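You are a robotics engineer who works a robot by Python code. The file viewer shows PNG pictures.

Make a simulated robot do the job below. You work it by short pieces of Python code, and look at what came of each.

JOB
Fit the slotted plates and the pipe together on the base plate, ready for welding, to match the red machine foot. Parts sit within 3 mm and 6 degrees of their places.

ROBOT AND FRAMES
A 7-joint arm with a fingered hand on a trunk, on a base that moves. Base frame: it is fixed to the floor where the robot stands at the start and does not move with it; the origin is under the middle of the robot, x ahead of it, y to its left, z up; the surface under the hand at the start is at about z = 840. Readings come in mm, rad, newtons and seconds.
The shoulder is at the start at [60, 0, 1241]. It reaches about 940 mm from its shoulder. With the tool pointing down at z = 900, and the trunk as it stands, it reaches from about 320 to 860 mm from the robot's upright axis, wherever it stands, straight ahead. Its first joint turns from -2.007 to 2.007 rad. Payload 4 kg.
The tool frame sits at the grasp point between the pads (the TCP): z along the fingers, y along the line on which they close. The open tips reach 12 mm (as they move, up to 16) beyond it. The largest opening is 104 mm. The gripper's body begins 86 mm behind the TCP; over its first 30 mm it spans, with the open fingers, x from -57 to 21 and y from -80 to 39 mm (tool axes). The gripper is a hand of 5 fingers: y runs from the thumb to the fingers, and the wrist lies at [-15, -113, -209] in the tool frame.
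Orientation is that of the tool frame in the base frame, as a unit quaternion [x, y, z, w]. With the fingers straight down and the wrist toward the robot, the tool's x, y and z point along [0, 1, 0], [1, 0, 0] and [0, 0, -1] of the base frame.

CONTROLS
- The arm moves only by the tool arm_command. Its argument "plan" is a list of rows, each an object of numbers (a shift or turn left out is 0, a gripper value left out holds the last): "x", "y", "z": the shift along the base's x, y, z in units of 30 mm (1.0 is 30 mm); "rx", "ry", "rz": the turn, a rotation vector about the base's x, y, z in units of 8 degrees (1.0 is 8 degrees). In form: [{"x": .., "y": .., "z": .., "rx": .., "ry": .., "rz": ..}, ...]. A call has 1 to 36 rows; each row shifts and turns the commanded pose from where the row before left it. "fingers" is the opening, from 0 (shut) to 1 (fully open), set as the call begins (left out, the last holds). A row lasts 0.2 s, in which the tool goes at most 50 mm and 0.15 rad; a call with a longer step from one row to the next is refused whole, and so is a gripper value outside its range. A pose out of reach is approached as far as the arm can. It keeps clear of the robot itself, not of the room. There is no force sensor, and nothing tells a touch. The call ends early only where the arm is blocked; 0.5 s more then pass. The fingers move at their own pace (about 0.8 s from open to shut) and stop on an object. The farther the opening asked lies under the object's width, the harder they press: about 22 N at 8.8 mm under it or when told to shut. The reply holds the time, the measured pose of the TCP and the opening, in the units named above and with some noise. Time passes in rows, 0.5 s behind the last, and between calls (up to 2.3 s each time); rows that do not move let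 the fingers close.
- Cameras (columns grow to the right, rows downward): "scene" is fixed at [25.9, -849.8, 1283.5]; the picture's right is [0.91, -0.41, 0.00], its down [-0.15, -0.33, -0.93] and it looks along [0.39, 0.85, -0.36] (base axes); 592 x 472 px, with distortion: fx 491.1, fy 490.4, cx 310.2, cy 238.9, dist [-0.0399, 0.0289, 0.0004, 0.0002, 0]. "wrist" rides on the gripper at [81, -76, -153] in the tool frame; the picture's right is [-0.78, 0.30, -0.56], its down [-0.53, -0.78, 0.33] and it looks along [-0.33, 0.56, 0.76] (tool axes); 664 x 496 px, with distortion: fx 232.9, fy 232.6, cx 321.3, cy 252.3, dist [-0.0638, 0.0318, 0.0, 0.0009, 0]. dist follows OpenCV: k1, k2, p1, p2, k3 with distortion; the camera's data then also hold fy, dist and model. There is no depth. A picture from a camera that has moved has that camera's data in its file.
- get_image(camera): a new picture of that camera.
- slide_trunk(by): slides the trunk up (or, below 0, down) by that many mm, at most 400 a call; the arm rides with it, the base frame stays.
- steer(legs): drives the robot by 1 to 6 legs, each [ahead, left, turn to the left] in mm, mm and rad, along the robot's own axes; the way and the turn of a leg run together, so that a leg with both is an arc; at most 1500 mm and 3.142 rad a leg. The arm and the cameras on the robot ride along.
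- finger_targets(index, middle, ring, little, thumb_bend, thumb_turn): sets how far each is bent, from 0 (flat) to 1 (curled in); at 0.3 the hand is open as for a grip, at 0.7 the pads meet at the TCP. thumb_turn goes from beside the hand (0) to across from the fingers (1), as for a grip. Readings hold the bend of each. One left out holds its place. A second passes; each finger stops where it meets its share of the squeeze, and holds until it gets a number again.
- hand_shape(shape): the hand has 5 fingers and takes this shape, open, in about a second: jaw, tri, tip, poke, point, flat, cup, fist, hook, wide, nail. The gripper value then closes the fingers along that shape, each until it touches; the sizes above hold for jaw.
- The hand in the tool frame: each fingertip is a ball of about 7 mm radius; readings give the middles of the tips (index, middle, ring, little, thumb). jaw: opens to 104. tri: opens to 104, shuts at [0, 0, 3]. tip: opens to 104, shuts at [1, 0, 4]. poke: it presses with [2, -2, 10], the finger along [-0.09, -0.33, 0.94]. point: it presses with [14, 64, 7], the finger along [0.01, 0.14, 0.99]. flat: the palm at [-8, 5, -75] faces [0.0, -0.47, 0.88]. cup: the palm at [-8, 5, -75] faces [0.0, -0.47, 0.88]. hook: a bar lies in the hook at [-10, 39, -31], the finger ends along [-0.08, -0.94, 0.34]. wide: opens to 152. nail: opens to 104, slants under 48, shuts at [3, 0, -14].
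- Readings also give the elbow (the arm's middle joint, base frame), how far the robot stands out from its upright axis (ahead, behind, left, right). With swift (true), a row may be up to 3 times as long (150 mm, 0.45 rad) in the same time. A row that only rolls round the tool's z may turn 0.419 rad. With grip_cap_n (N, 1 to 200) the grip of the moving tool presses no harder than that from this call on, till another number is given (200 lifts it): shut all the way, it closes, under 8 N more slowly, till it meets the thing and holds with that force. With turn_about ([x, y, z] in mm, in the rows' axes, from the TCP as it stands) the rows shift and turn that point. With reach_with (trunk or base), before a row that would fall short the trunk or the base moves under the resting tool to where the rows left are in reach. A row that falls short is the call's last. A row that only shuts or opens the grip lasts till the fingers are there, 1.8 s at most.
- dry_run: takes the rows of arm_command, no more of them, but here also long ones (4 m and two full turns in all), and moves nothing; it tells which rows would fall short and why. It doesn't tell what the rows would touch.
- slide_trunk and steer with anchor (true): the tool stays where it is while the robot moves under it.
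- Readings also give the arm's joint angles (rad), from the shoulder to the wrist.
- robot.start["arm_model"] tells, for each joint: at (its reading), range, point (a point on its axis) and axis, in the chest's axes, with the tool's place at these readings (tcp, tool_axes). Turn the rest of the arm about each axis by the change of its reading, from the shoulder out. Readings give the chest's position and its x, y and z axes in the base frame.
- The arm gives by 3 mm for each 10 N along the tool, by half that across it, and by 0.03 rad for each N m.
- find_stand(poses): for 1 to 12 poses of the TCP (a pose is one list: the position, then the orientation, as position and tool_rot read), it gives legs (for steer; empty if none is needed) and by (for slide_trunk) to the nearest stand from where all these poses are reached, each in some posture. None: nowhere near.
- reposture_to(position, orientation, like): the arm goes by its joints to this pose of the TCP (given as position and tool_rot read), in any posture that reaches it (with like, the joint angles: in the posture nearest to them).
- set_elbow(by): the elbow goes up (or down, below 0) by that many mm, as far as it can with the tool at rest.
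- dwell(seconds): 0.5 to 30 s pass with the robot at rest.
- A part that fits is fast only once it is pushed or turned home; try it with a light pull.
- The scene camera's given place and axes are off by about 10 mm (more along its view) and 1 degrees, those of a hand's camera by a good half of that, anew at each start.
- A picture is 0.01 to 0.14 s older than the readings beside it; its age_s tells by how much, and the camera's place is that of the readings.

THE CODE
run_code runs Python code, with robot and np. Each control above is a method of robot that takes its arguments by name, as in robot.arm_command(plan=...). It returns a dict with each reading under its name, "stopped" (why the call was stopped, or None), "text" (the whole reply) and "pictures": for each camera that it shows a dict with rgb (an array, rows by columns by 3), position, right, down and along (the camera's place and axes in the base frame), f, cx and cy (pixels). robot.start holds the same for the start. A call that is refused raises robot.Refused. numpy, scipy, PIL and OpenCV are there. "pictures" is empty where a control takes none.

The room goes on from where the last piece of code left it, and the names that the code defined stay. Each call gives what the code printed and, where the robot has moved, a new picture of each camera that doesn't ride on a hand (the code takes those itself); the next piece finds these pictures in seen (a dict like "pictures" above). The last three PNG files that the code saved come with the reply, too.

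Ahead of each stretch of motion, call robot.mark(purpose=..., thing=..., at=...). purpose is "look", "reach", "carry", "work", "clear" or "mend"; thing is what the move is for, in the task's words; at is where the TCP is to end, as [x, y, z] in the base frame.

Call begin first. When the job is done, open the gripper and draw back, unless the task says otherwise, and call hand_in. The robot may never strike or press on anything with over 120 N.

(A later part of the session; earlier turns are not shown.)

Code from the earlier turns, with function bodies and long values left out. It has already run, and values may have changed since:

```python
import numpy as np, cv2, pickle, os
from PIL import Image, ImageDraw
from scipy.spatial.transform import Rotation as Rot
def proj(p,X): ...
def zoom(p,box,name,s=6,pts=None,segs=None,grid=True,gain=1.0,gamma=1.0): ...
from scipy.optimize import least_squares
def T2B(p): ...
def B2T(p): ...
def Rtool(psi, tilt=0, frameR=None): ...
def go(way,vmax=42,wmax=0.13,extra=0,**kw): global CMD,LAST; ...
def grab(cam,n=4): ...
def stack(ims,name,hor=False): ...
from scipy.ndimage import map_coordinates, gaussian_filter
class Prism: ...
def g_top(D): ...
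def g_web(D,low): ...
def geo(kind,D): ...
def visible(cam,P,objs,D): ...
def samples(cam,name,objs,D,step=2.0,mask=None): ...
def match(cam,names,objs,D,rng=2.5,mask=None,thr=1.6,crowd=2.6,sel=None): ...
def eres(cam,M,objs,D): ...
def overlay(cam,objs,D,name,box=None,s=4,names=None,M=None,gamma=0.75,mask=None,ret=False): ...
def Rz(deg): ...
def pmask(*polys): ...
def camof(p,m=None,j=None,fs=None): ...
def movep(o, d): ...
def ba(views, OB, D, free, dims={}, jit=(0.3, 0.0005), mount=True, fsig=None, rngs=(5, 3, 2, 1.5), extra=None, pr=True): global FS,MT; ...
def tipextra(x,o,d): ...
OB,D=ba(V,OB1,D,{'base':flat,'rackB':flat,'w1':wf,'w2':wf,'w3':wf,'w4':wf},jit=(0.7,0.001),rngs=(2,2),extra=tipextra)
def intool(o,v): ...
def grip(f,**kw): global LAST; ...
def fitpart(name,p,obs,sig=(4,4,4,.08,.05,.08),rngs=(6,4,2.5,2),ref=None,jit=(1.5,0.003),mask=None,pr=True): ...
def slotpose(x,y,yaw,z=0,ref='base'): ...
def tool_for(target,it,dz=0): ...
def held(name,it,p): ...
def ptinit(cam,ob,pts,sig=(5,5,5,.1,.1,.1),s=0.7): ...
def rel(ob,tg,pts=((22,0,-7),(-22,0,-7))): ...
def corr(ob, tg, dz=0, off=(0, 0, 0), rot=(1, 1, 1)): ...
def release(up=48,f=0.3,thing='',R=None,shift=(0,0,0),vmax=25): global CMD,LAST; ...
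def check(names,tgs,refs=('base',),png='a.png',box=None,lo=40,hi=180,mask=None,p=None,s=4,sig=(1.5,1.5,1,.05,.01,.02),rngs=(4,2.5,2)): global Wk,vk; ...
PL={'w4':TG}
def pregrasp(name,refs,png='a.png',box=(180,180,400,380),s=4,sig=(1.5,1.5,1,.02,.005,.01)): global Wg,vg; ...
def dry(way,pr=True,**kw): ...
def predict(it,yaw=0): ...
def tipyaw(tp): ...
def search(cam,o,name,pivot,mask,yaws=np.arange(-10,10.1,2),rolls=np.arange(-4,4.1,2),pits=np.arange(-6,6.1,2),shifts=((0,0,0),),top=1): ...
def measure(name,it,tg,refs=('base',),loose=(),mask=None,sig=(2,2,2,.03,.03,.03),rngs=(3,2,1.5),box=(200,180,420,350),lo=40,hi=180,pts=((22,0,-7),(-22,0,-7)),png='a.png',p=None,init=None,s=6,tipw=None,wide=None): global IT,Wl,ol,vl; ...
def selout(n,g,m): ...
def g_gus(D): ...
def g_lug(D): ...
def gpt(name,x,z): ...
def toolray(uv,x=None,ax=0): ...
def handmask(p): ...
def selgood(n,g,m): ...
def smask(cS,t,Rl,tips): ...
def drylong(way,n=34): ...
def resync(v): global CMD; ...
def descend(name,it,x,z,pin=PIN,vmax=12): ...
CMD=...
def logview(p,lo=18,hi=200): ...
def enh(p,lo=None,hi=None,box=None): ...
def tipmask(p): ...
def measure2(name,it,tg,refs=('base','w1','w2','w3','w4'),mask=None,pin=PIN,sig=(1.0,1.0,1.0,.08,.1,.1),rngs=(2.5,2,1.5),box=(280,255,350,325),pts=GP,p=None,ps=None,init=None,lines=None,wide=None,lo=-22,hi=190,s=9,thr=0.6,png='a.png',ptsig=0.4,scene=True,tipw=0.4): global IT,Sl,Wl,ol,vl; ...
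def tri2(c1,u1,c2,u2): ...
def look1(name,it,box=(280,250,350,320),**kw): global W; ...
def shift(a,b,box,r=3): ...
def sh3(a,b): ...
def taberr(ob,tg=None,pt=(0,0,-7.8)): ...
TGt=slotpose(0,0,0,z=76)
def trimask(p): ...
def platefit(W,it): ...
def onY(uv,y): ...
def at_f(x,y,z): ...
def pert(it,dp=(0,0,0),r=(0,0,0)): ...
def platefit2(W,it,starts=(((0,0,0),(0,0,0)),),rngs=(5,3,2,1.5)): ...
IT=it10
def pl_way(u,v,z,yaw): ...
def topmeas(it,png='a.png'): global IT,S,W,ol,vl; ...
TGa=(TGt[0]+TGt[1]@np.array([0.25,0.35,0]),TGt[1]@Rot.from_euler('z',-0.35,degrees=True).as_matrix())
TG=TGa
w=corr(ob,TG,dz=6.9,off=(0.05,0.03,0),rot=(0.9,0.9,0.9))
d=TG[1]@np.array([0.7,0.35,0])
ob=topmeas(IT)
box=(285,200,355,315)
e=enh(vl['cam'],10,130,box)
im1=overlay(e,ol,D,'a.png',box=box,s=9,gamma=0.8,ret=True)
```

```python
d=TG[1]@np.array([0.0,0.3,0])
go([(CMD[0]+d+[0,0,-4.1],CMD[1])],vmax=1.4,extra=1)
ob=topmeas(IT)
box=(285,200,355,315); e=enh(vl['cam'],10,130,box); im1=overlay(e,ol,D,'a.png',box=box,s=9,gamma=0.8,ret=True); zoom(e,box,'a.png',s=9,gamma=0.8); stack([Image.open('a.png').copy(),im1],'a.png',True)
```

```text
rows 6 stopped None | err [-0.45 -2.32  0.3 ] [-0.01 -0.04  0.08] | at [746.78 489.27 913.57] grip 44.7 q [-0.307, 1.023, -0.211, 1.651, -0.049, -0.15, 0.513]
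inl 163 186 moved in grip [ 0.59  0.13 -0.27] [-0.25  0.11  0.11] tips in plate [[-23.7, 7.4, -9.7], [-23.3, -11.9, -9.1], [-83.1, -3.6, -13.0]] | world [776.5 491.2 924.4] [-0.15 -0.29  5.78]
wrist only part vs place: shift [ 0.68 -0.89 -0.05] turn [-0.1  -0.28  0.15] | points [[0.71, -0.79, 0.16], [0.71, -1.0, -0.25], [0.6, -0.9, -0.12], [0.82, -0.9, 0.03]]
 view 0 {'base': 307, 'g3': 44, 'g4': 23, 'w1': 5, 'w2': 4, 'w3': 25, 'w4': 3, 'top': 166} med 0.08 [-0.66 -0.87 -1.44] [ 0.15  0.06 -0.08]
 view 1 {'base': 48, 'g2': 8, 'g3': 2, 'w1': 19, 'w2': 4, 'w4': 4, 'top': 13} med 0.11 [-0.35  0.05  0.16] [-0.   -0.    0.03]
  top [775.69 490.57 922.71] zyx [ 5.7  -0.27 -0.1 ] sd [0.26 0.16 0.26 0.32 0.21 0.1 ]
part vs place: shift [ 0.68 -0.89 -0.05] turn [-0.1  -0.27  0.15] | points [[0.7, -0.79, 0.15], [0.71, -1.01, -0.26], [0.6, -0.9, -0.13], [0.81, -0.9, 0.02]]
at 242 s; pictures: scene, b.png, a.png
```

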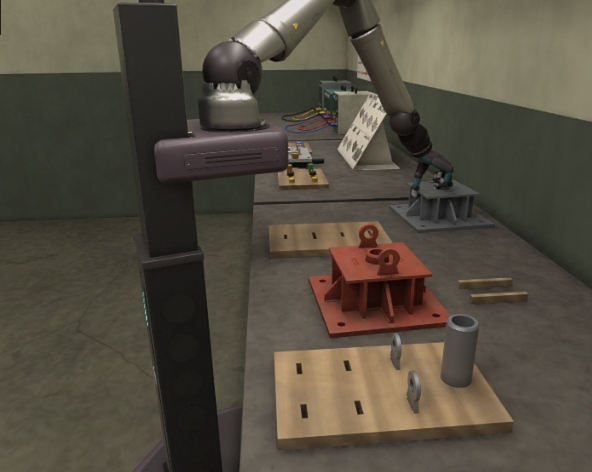

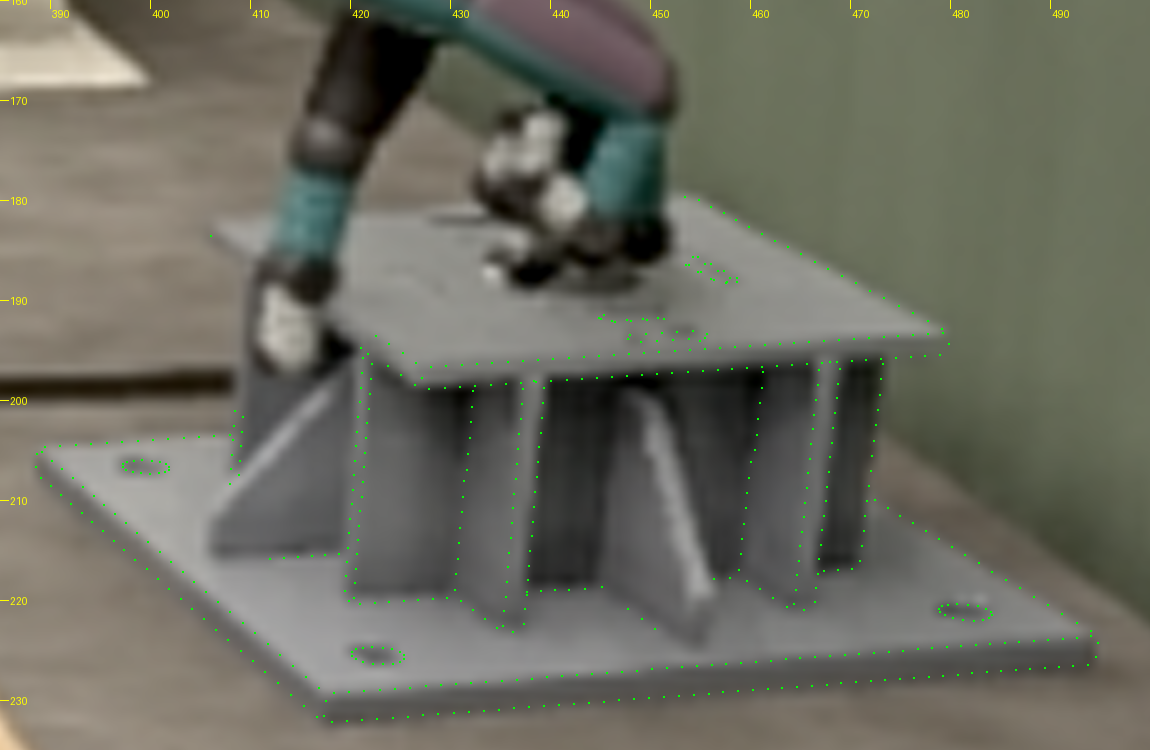

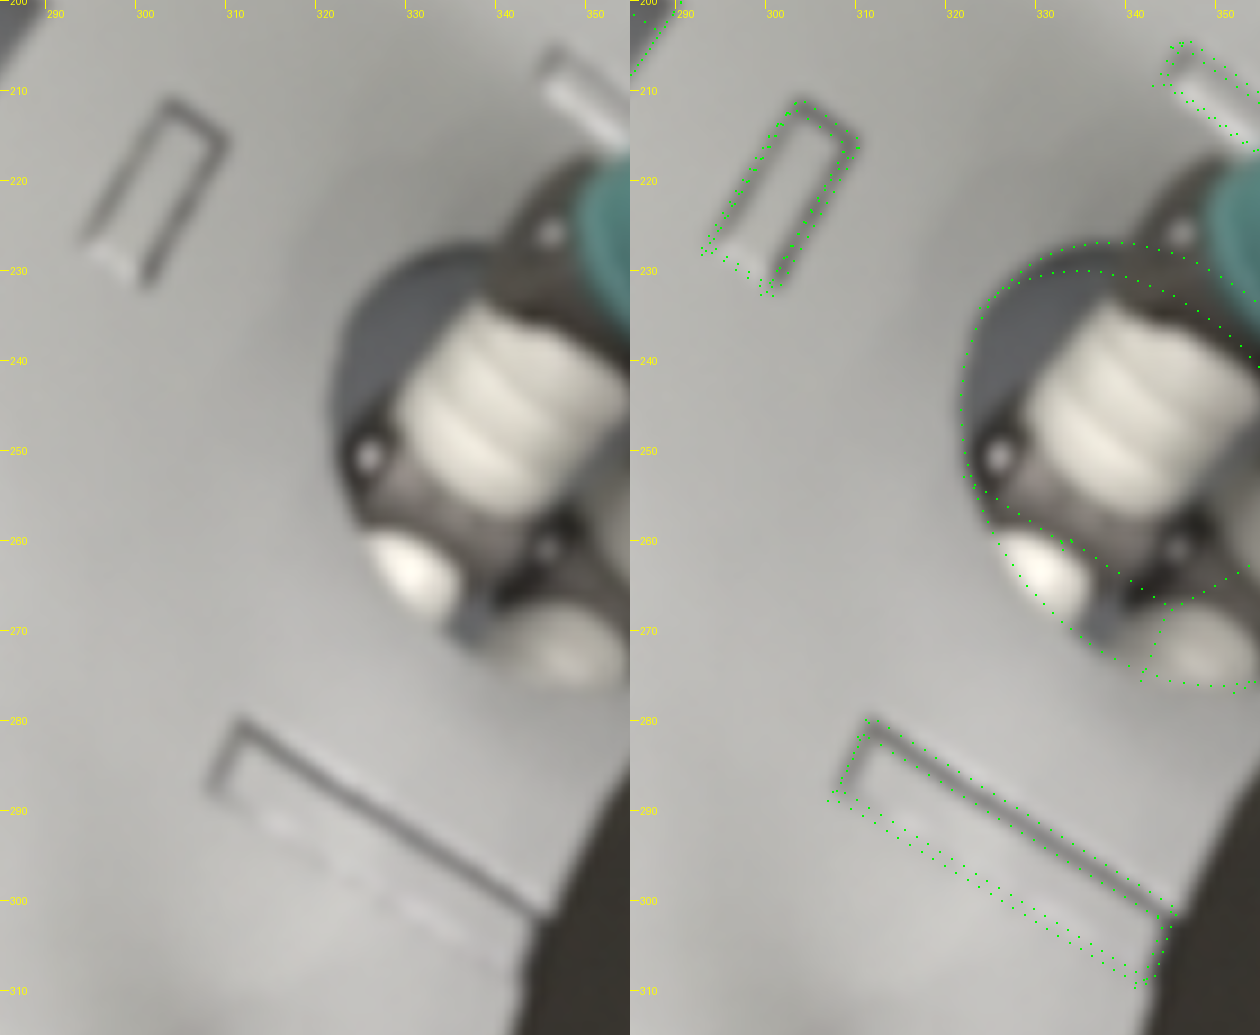

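```python
PL['top']=TGt; OB['top']=('top',TGt[0]+TGt[1]@np.array([0.5,-0.2,0]),TGt[1]@Rot.from_euler('z',-0.25,degrees=True).as_matrix())
robot.mark(purpose='clear',thing='top plate',at=(CMD[0]+[0,0,45]).round().tolist())
LAST=robot.finger_targets(index=0.59,middle=0.59,thumb_bend=0.31); print(LAST['fingertips'],LAST['bend'])
W=grab('wrist',8); v=dict(p=W,mask=trimask(W),names=['base','top','g3','g4']); ba([v],OB,D,{},jit=(3,0.004),mount=False,rngs=(8,5,3,1.5))
it=intool(OB['top'],v); print(((W['tips'][[0,1,4]]-it[0])@it[1]).round(1))
overlay(enh(v['cam'],10,150),OB,D,'a.png',box=(270,190,400,380),s=6,names=['top'],gamma=0.8)
```

```text
[[6.3, 22.7, -0.5], [-15.5, 22.9, 0.5], [-25.7, -4.5, -66.5], [-37.2, -4.9, -70.8], [-4.5, -59.2, 1.0]] [0.61, 0.59, 1.0, 1.0, 0.35, 1.0]
 view 0 {'base': 301, 'top': 192, 'g3': 46, 'g4': 25} med 0.09 [-0.13  0.51 -0.69] [-0.15 -0.04 -0.05]
[[ -7.5  14.5  -6. ]
 [ -5.8  -7.   -9.2]
 [-88.5  -1.5  -9.3]]
at 243 s; pictures: scene, a.png
```

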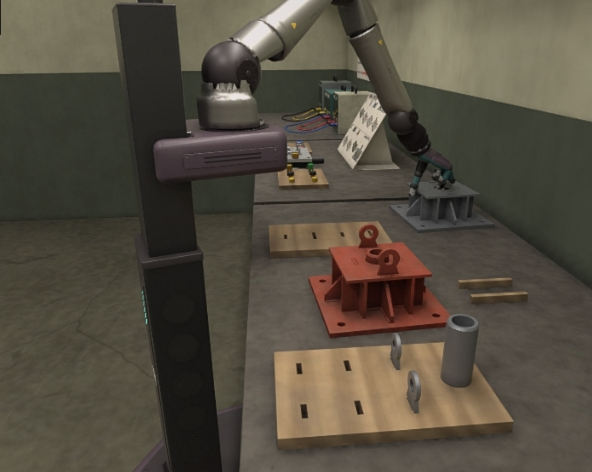

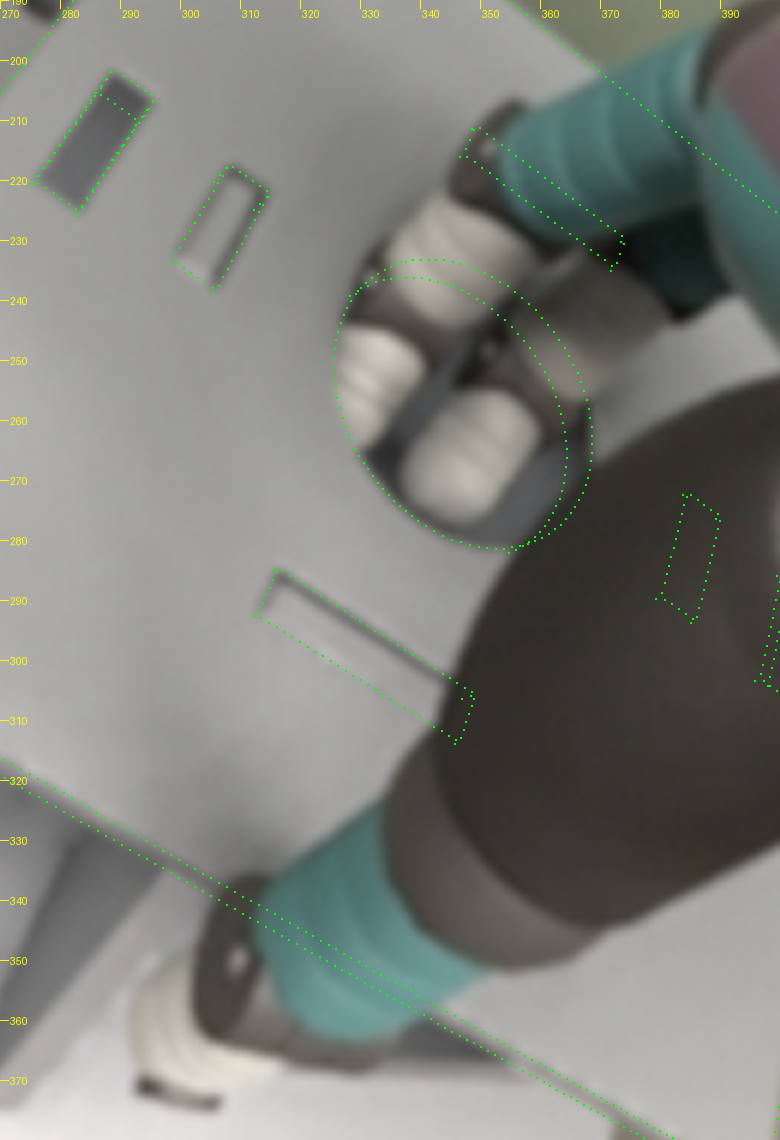

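```python
d=TGt[1]@np.array([0.8,-4.2,0])
go([(CMD[0]+d+[0,0,1.0],CMD[1]),(CMD[0]+d*1.1+[0,0,16],CMD[1]),(CMD[0]+d+[0,0,50],CMD[1])],vmax=9)
W=grab('wrist',8)
o=check(['top'],[TGt],refs=('base','g3','g4'),box=(130,130,430,440),s=4,sig=(1.5,1.5,2,.02,.02,.02),lo=10,hi=170,mask=trimask(W),p=W)
S=grab('scene',24); overlay(enh(camof(S),20,150),OB,D,'b.png',box=(385,160,500,235),s=10,names=['base','top'])
```

```text
rows 8 stopped None | err [-1.63 -1.09  0.7 ] [ 0.08 -0.3  -0.04] | at [746.84 486.4  963.98] grip 64.4 q [-0.286, 0.895, -0.195, 1.695, -0.072, -0.075, 0.494]
 view 0 {'base': 267, 'g3': 37, 'g4': 17, 'top': 129} med 0.08 [ 0.02 -1.47 -1.35] [0.12 0.08 0.04]
  top [775.64 490.28 922.49] zyx [ 5.81 -0.33 -0.01] sd [0.35 0.21 0.41 0.4  0.28 0.13]
top part vs place: shift [ 0.84 -0.82 -0.28] turn [-0.01 -0.33 -0.09] | points [[0.44, -0.81, -0.28]]
at 245 s; pictures: scene, a.png, b.png
```

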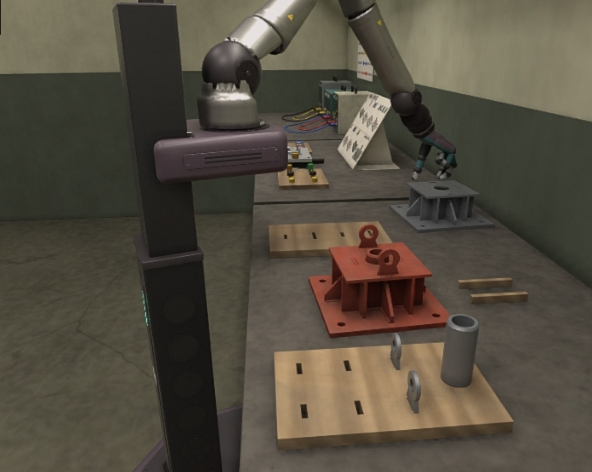

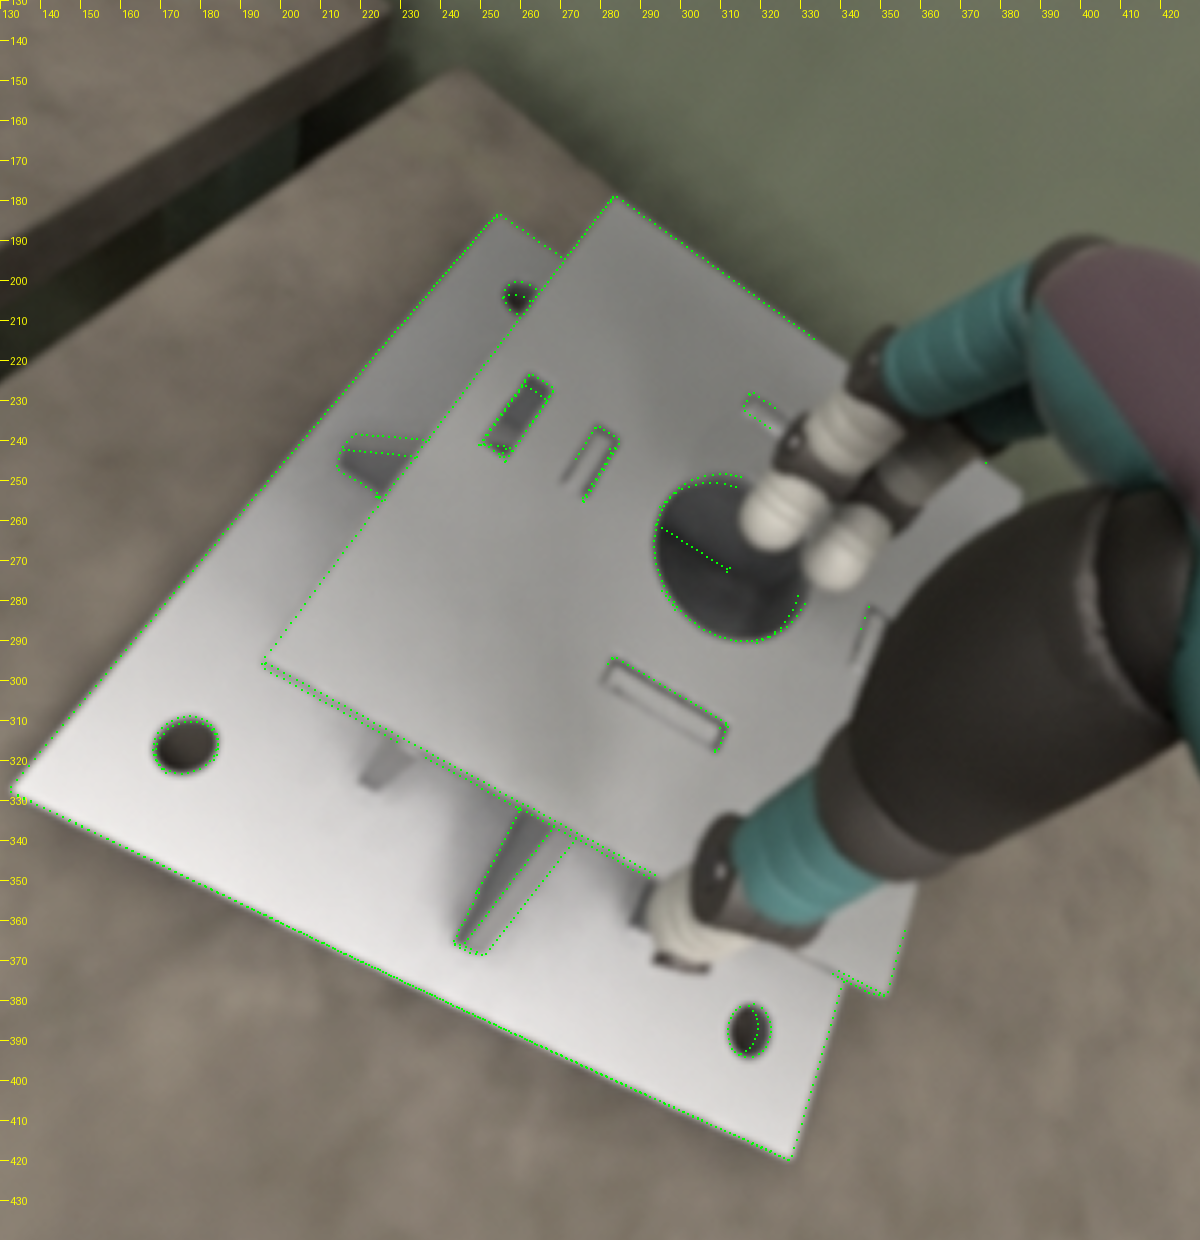

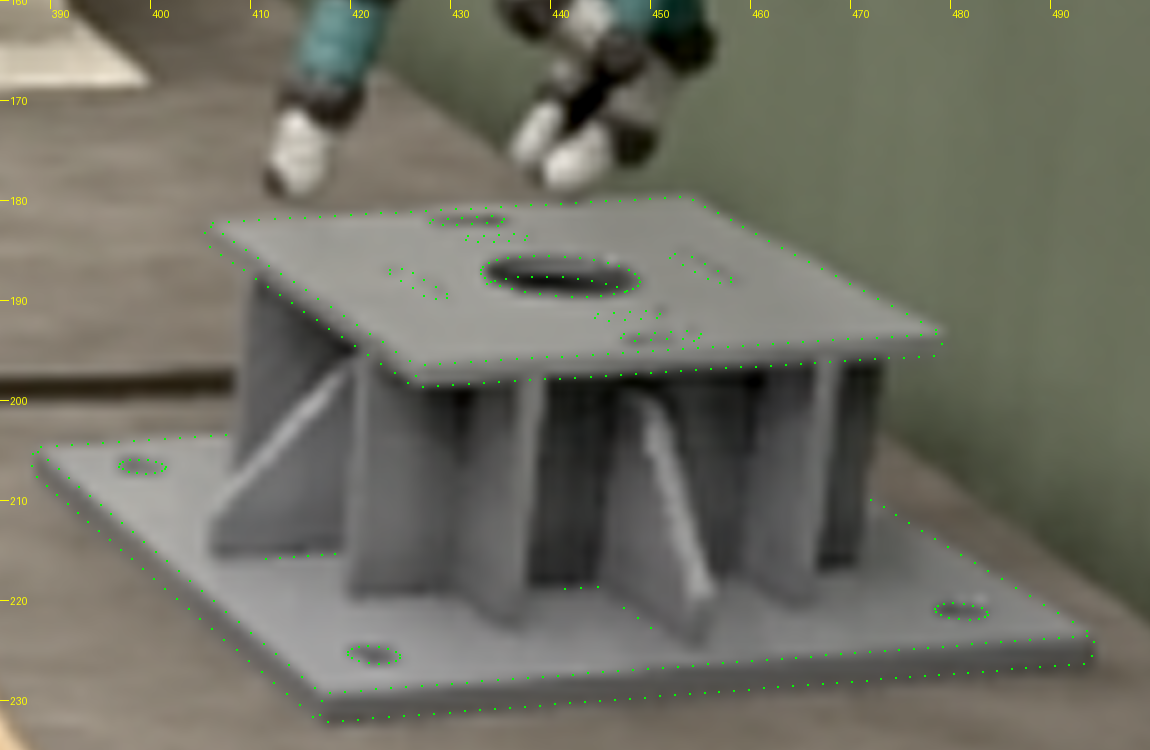

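```python
OB['top']=('top',TGt[0]+TGt[1]@np.array([0.75,-0.7,-0.1]),TGt[1]@Rot.from_euler('z',-0.12,degrees=True).as_matrix())
S=grab('scene',48); cs=camof(S)
vs=dict(p=S,mask=np.zeros((472,592),np.uint8),names=['rackA','l1','l2','rbase','rtop']); ba([vs],OB,D,{},jit=(0.5,0.001),mount=False,rngs=(2,1.5)); cs=vs['cam']
def cylpts(cam,P,a,L,ro,ri,z0=0,n=60,bottom=True):
    # P: centre of the top face, a: axis (up); returns points, tangents, tags
    e1=np.cross(a,[0,1,0.1]); e1/=np.linalg.norm(e1); e2=np.cross(a,e1); an=np.linspace(0,2*np.pi,n,endpoint=False)
    rad=np.outer(np.cos(an),e1)+np.outer(np.sin(an),e2); tan=np.cross(a,rad); X=[P+ro*rad,P+ri*rad]; T=[tan,tan]; G=[np.zeros(n),np.ones(n)]
    c=cam['position']-P; cp=c-(c@a)*a; d=np.linalg.norm(cp); u=cp/d; w=np.cross(a,u); ca=ro/d; sa=np.sqrt(1-ca*ca); zs=np.linspace(3,L-z0-3,30)
    for sg in (1,-1): X.append(P+ro*(ca*u+sg*sa*w)-np.outer(zs,a)); T.append(np.tile(a,(30,1))); G.append(np.full(30,2.5+sg/2))
    X.append(P-(L-z0)*a+ro*rad); T.append(tan); G.append(np.where(rad@u>ca+0.15,4,-1) if bottom else np.full(n,-1))
    return np.vstack(X),np.vstack(T),np.concatenate(G)
def edgefind(cam,X,T,rng,mask=None,thr=0.02):
    uv=proj(cam,X); t=proj(cam,X+T*0.2)-uv; t/=np.linalg.norm(t,axis=1)[:,None]; nrm=np.c_[-t[:,1],t[:,0]]; s=np.arange(-rng-0.5,rng+0.51,0.25)
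    im=np.log(cam['rgb']+40); Q=uv[:,None,None,:]+s[None,:,None,None]*nrm[:,None,None,:]+np.array([-0.7,0,0.7])[None,None,:,None]*t[:,None,None,:]
    V=np.stack([map_coordinates(im[...,c],[Q[...,1],Q[...,0]],order=3,mode='nearest').mean(2) for c in range(3)],-1)
    g=V[:,4:]-V[:,:-4]; lum=g.mean(2); g=np.sqrt(lum**2+4*((g-lum[...,None])**2).sum(2)); s=s[2:-2]; k=g.argmax(1); ok=(k>0)&(k<len(s)-1); k=np.clip(k,1,len(s)-2); i=np.arange(len(k))
    off=s[k]+0.25*0.5*(g[i,k-1]-g[i,k+1])/np.minimum(g[i,k-1]-2*g[i,k]+g[i,k+1],-1e-9); ok&=g[i,k]>thr
    h,w=im.shape[:2]; ok&=(uv[:,0]>3)&(uv[:,0]<w-4)&(uv[:,1]>3)&(uv[:,1]<h-4)
    if mask is not None: ok&=mask[np.clip(uv[:,1].round().astype(int),0,h-1),np.clip(uv[:,0].round().astype(int),0,w-1)]==0
    return uv+off[:,None]*nrm,nrm,ok,np.minimum(1,g[i,k]/0.12)
def cylfit(views,P,a,dims,sig,dsig=(1e-3,)*3,rngs=(4,2.5,1.5,1.2),extra=None,pr=True):
    # views: dicts cam, mask, z0, tags, occ(X)->hidden
    x=np.zeros(8); sg=np.array(list(sig)+list(dsig),float); e1=np.cross([0,1,0],a); e1/=np.linalg.norm(e1); e2=np.cross(a,e1)
    def un(x): a2=a+x[3]*e1+x[4]*e2; return P+x[:3],a2/np.linalg.norm(a2),*(np.array(dims)+x[5:])
    for rng in rngs:
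        Ms=[]
        for v in views:
            X,T,G=cylpts(v['cam'],*un(x),v.get('z0',0)); u,n,ok,w=edgefind(v['cam'],X,T,rng*v.get('rs',1),v.get('mask'),v.get('thr',0.02)); ok&=np.isin(G,v.get('tags',(0,1,2,3,4)))
            if 'occ' in v: ok&=~v['occ'](X)
            Ms.append((u,n,ok,w)); v['M']=(u,ok); v['G']=G
        def f(x):
            e=np.concatenate([(((proj(v['cam'],cylpts(v['cam'],*un(x),v.get('z0',0))[0])-u)*n).sum(1)*w)[ok]/v.get('sd',0.35) for v,(u,n,ok,w) in zip(views,Ms)])
            return np.r_[np.sign(e)*np.sqrt(np.log1p(e*e)),x/sg,extra(*un(x)) if extra else []]
        q=least_squares(f,x,x_scale=sg); x=q.x
    C=np.linalg.inv(q.jac.T@q.jac); r=un(x)
    J=np.array([((lambda z:z[0]-z[1]*z[2])(un(x+np.eye(8)[i]*1e-4))-(r[0]-r[1]*r[2]))/1e-4 for i in range(8)]).T
    if pr: print('n',[int(m[2].sum()) for m in Ms],'top',B2T(r[0]),'lean',np.degrees(B2T(r[1]))[:2],'dims',np.array(r[2:]),'sd',np.sqrt(np.diag(C))*[1,1,1,57.3,57.3,1,1,1],'sd bottom',np.sqrt(np.diag(J@C@J.T)))
    return r
def cylshow(v,r,png,box,s,lo=10,hi=170):
    X,T,G=cylpts(v['cam'],*r,v.get('z0',0)); ok=G>=0
    if 'occ' in v: ok&=~v['occ'](X)
    e=enh(v['cam'],lo,hi,box); zoom(e,box,png,s=s,gamma=0.85); im=Image.open(png).convert('RGB'); d=ImageDraw.Draw(im)
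    for (a,b) in proj(v['cam'],X[ok]): a,b=(a+0.5-box[0])*s,(b+0.5-box[1])*s; d.rectangle([a-1,b-1,a,b],fill=(0,255,0))
    if 'M' in v:
        for (a,b) in v['M'][0][v['M'][1]]: a,b=(a+0.5-box[0])*s,(b+0.5-box[1])*s; d.rectangle([a-1,b-1,a,b],fill=(255,0,0))
    im.save(png); return im
EZ=np.array([0,0,1.])
vp_=dict(cam=cs,z0=0)
r=cylfit([vp_],T2B(np.array([540,-246,947.])),EZ,(92,19,14),(5,5,5,1e-4,1e-4),(4,1,1),extra=lambda P,a,L,ro,ri:[(P[2]-L-854.9)/0.05])
print(B2T(OB['rackA'][1]),(r[0]-OB['rackA'][1])@OB['rackA'][2])
cylshow(vp_,r,'a.png',(430,305,490,395),11)
zoom(S,(345,215,420,285),'b.png',s=13,gamma=0.8)
```

```text
view 0 {'rackA': 270, 'l1': 21, 'l2': 34, 'rbase': 109, 'rtop': 78} med 0.11 [ 0.08  0.38 -0.23] [-0.   -0.01  0.01]
n [123] top [ 541.46 -246.1   947.1 ] lean [0. 0.] dims [92.2  17.33 15.23] sd [0.25 0.26 0.23 0.01 0.01 0.23 0.09 0.25] sd bottom [0.25 0.26 0.05]
[ 439.89 -245.79  854.94] [101.57  -0.35  92.16]
at 245 s; pictures: a.png, b.png
```

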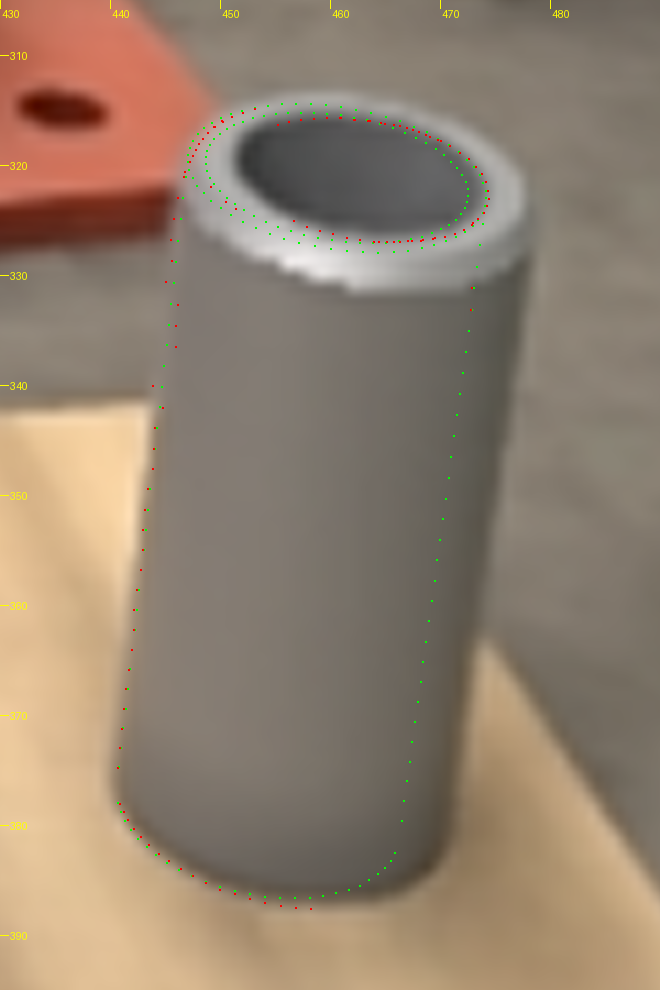

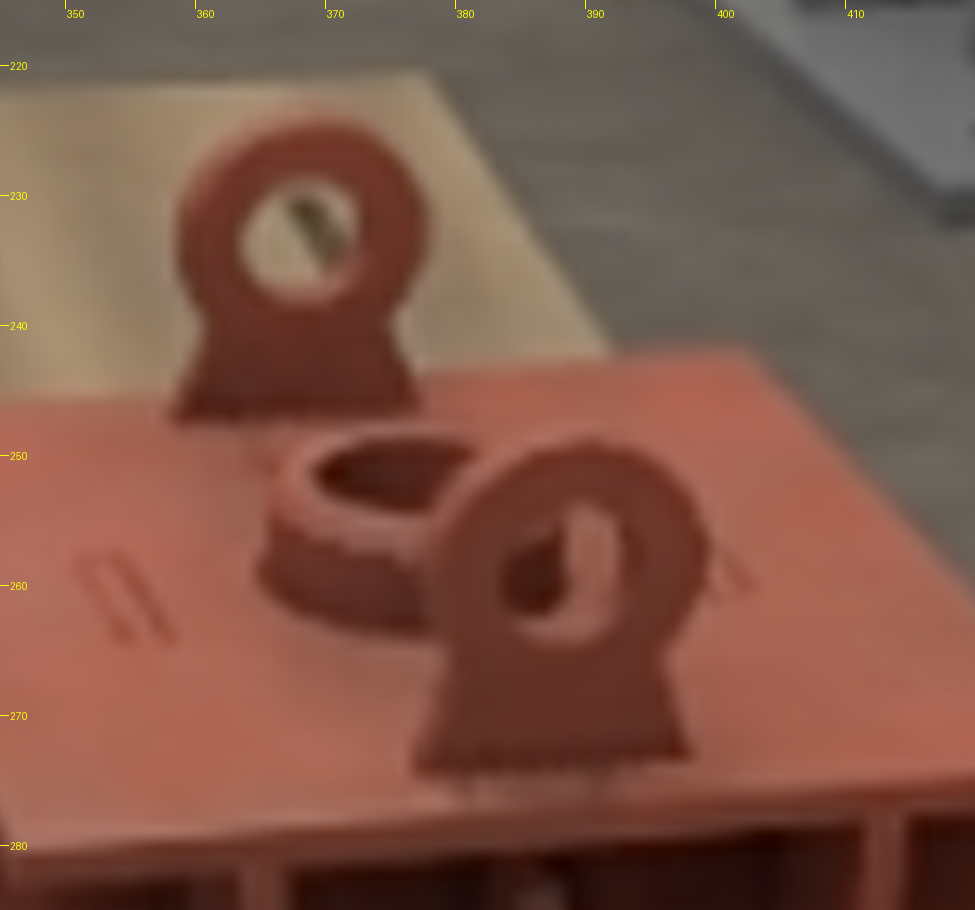

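```python
vp_=dict(cam=cs,z0=0,tags=(1,2,3,4),thr=0.01)
r=cylfit([vp_],T2B(np.array([544.5,-246,947.])),EZ,(92,21,15),(3,3,3,1e-4,1e-4),(4,1,1),rngs=(1.5,1.5,1.2,1),extra=lambda P,a,L,ro,ri:[(P[2]-L-854.9)/0.05])
print((r[0]-OB['rackA'][1])@OB['rackA'][2]); PIPE=r
cylshow(vp_,r,'a.png',(430,305,490,395),11)
vq=dict(cam=cs,z0=0,tags=(1,),thr=0.01,occ=lambda X:proj(cs,X)[:,0]>377)
rr=cylfit([vq],OB['rbase'][1]+[0,0,92],EZ,(16,r[3],r[4]),(.3,.3,3,1e-4,1e-4),(1e-3,1e-3,1e-3),rngs=(2,1.5,1.2)); print((rr[0]-OB['rbase'][1])@OB['rbase'][2])
cylshow(vq,rr,'b.png',(355,240,400,275),16)
```

```text
n [143] top [ 545.34 -245.33  946.12] lean [-0. -0.] dims [91.22 20.78 14.5 ] sd [0.16 0.17 0.15 0.01 0.01 0.15 0.07 0.09] sd bottom [0.16 0.17 0.05]
[105.46   0.42  91.17]
n [29] top [489.4   17.71 938.63] lean [-0.  0.] dims [16.   20.78 14.5 ] sd [0.22 0.27 0.21 0.01 0.01 0.   0.   0.  ] sd bottom [0.22 0.27 0.21]
[ 0.25 -0.07 91.78]
at 245 s; pictures: a.png, b.png
```

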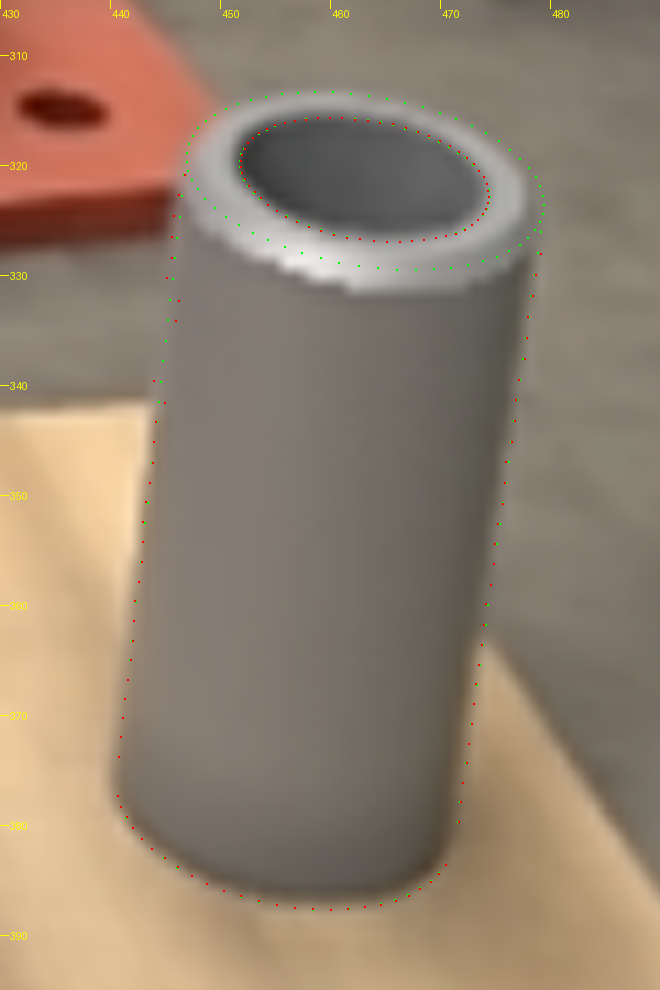

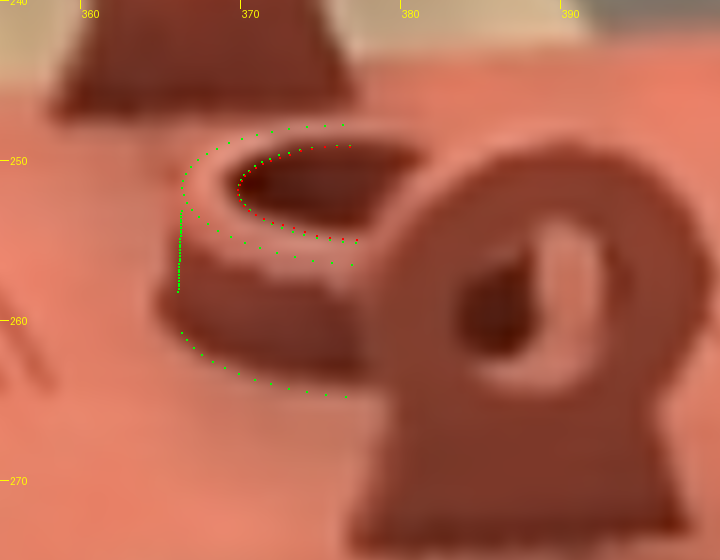

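```python
PT=OB['rackA'][1]+OB['rackA'][2]@np.array([105.2,0.1,92.0])
Rg=Rtool(0,0); PINP=np.array([-0.3,1.3,3.6])
pg=PT-[0,0,10]-Rg@PINP
reach=[(T2B(np.array([742,400,992.])),Rtool(4,1)),(T2B(np.array([705,80,1005.])),Rtool(0,0)),(T2B(np.array([610,-175,1005.])),Rg),(pg+[0,0,58]+T2B(np.array([5,5,0.])),Rg),(pg+[0,0,30],Rg)]
ctr=OB['base'][1]
for psi in (-20,-35,-50):
    Re=Rtool(psi,0); pe=ctr+[0,0,82]-Re@PINP
    drylong(reach+[(pg,Rg),(pg+[0,0,40],Rg),(T2B(np.array([660,-100,1015.])),Rtool(psi/3,0)),(pe+[0,0,95],Re),(pe,Re)])
robot.mark(purpose='reach',thing='pipe',at=pg.round().tolist())
if dry(reach): go(reach,fingers=0.58)
print(LAST['fingertips'])
W=grab('wrist',12); S=grab('scene',24)
vg=dict(p=W,mask=trimask(W),names=['rackA','l1','l2']); ba([vg],OB,D,{},jit=(3,0.004),mount=False,rngs=(8,5,3,2))
_,_,t,Rl=intool(OB['rackA'],vg)
vw=dict(cam=vg['cam'],mask=vg['mask'],tags=(1,2,3,4),z0=0); vs=dict(cam=dict(cs,rgb=S['rgb']),tags=(2,3,4),z0=0,thr=0.01,rs=0.6)
r=cylfit([vw,vs],PT,EZ,(92,21,15),(1,1,1,.003,.003),(0.3,.3,.5),rngs=(2.5,1.5,1.2))
print('pipe top in tool',(r[0]-t)@Rl)
cylshow(vw,r,'a.png',(230,210,380,370),7)
```

```text
44 23 every row is in reach
44 23 every row is in reach
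44 23 every row is in reach
21 every row is in reach
rows 21 stopped None | err [-3.47  0.46  1.12] [ 0.06 -0.11 -0.14] | at [ 540.31 -244.88  971.66] grip 59.5 q [1.939, 1.1, 0.667, 1.445, 0.079, 0.522, -1.386]
[[8.5, 37.3, 3.5], [-9.3, 37.2, 4.0], [-25.7, -7.1, -54.4], [-35.8, -8.2, -61.6], [-0.3, -36.9, 2.6]]
 view 0 {'rackA': 447, 'l1': 37, 'l2': 59} med 0.05 [ 1.08 -1.03 -1.44] [-0.06  0.04  0.03]
n [141, 79] top [ 544.99 -245.72  946.56] lean [-0.09  0.06] dims [91.48 20.71 14.34] sd [0.07 0.1  0.18 0.08 0.09 0.2  0.05 0.05] sd bottom [0.09 0.09 0.14]
pipe top in tool [ 0.32  3.63 23.68]
at 251 s; pictures: scene, a.png
```

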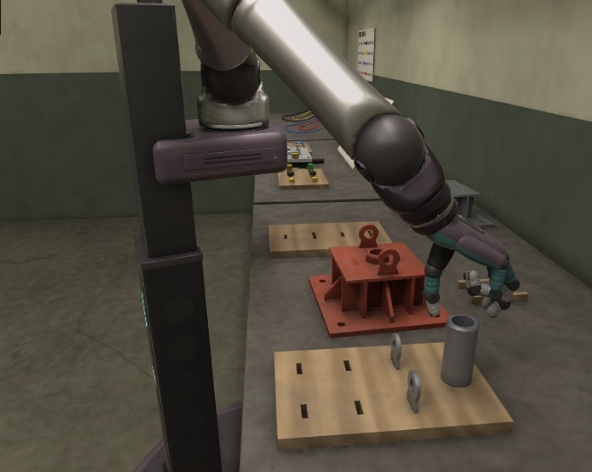

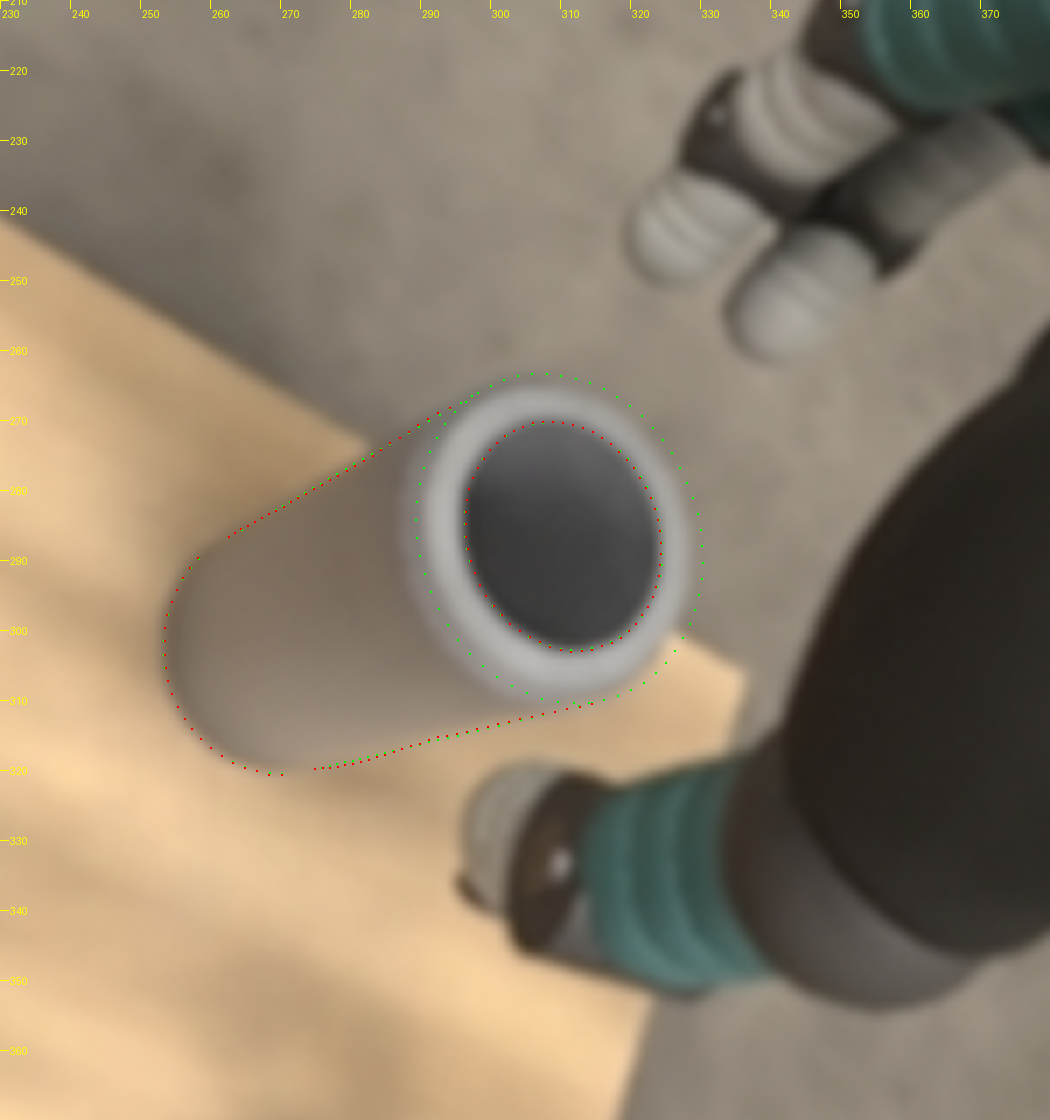

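```python
PDIM=(91.5,20.75,14.4)
d=Rl@((r[0]-t)@Rl-np.array([-0.3,1.3,-6.6]))
go([(CMD[0]+d*[1,1,0.35],CMD[1]),(CMD[0]+d,CMD[1])],vmax=10)
grip(0,grip_cap_n=14)
robot.mark(purpose='carry',thing='pipe',at=(ctr+[0,0,88]).round().tolist())
go([(CMD[0]+[0,0,24],CMD[1])],vmax=6,extra=1)
print(LAST['fingertips'],LAST['bend'])
W=grab('wrist',12); S=grab('scene',24)
vg=dict(p=W,mask=trimask(W),names=['rackA','l1','l2']); ba([vg],OB,D,{},jit=(3,0.004),mount=False,rngs=(8,5,3,2))
_,_,t,Rl=intool(OB['rackA'],vg)
vw=dict(cam=vg['cam'],mask=vg['mask'],tags=(1,2,3),z0=0); vs=dict(cam=dict(cs,rgb=S['rgb']),tags=(2,3),z0=0,thr=0.01,rs=0.8)
r=cylfit([vw,vs],t+Rl@np.array([-0.3,1.3,-6.6]),EZ,PDIM,(2,2,2,.03,.03),(0.01,.05,.05),rngs=(4,2.5,1.5,1.2))
print('pipe top in tool',(r[0]-t)@Rl,r[1]@Rl)
cylshow(vw,r,'a.png',(230,200,380,370),7); cylshow(vs,r,'b.png',(425,280,505,395),9)
```

```text
rows 5 stopped None | err [-1.81  0.72 -1.72] [-0.02 -0.16 -0.06] | at [ 544.34 -244.02  938.54] grip 59.5 q [1.909, 1.157, 0.632, 1.421, 0.119, 0.485, -1.445]
grip 34.7 [[8.8, 23.3, 4.1], [-8.8, 23.1, 4.0], [-24.7, -6.9, -58.4], [-35.4, -7.8, -64.7], [0.7, -25.4, 2.7]] [0.58, 0.58, 0.97, 0.98, 0.56, 1.0] stopped None at [ 544.19 -244.1   938.6 ] t 253.7
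rows 7 stopped None | err [-2.43 -2.02 -0.3 ] [-0.19  0.01 -0.06] | at [ 543.72 -246.75  963.96] grip 33.0 q [1.892, 1.089, 0.597, 1.433, 0.199, 0.52, -1.471]
[[9.0, 22.4, 4.2], [-8.7, 24.0, 4.8], [-24.5, -3.4, -65.6], [-37.5, -4.7, -70.9], [0.3, -26.9, 2.5]] [0.58, 0.58, 1.0, 1.0, 0.55, 1.0]
 view 0 {'rackA': 451, 'l1': 83, 'l2': 86} med 0.05 [ 0.47 -0.73 -0.49] [ 0.22 -0.11 -0.05]
n [60, 51] top [ 544.62 -248.3   970.46] lean [ 0.46 -1.73] dims [91.5  20.74 14.43] sd [0.12 0.15 0.25 0.12 0.17 0.01 0.04 0.05] sd bottom [0.13 0.16 0.24]
pipe top in tool [-1.29  0.24 -7.13] [-0.03  0.01 -1.  ]
at 256 s; pictures: scene, a.png, b.png
```

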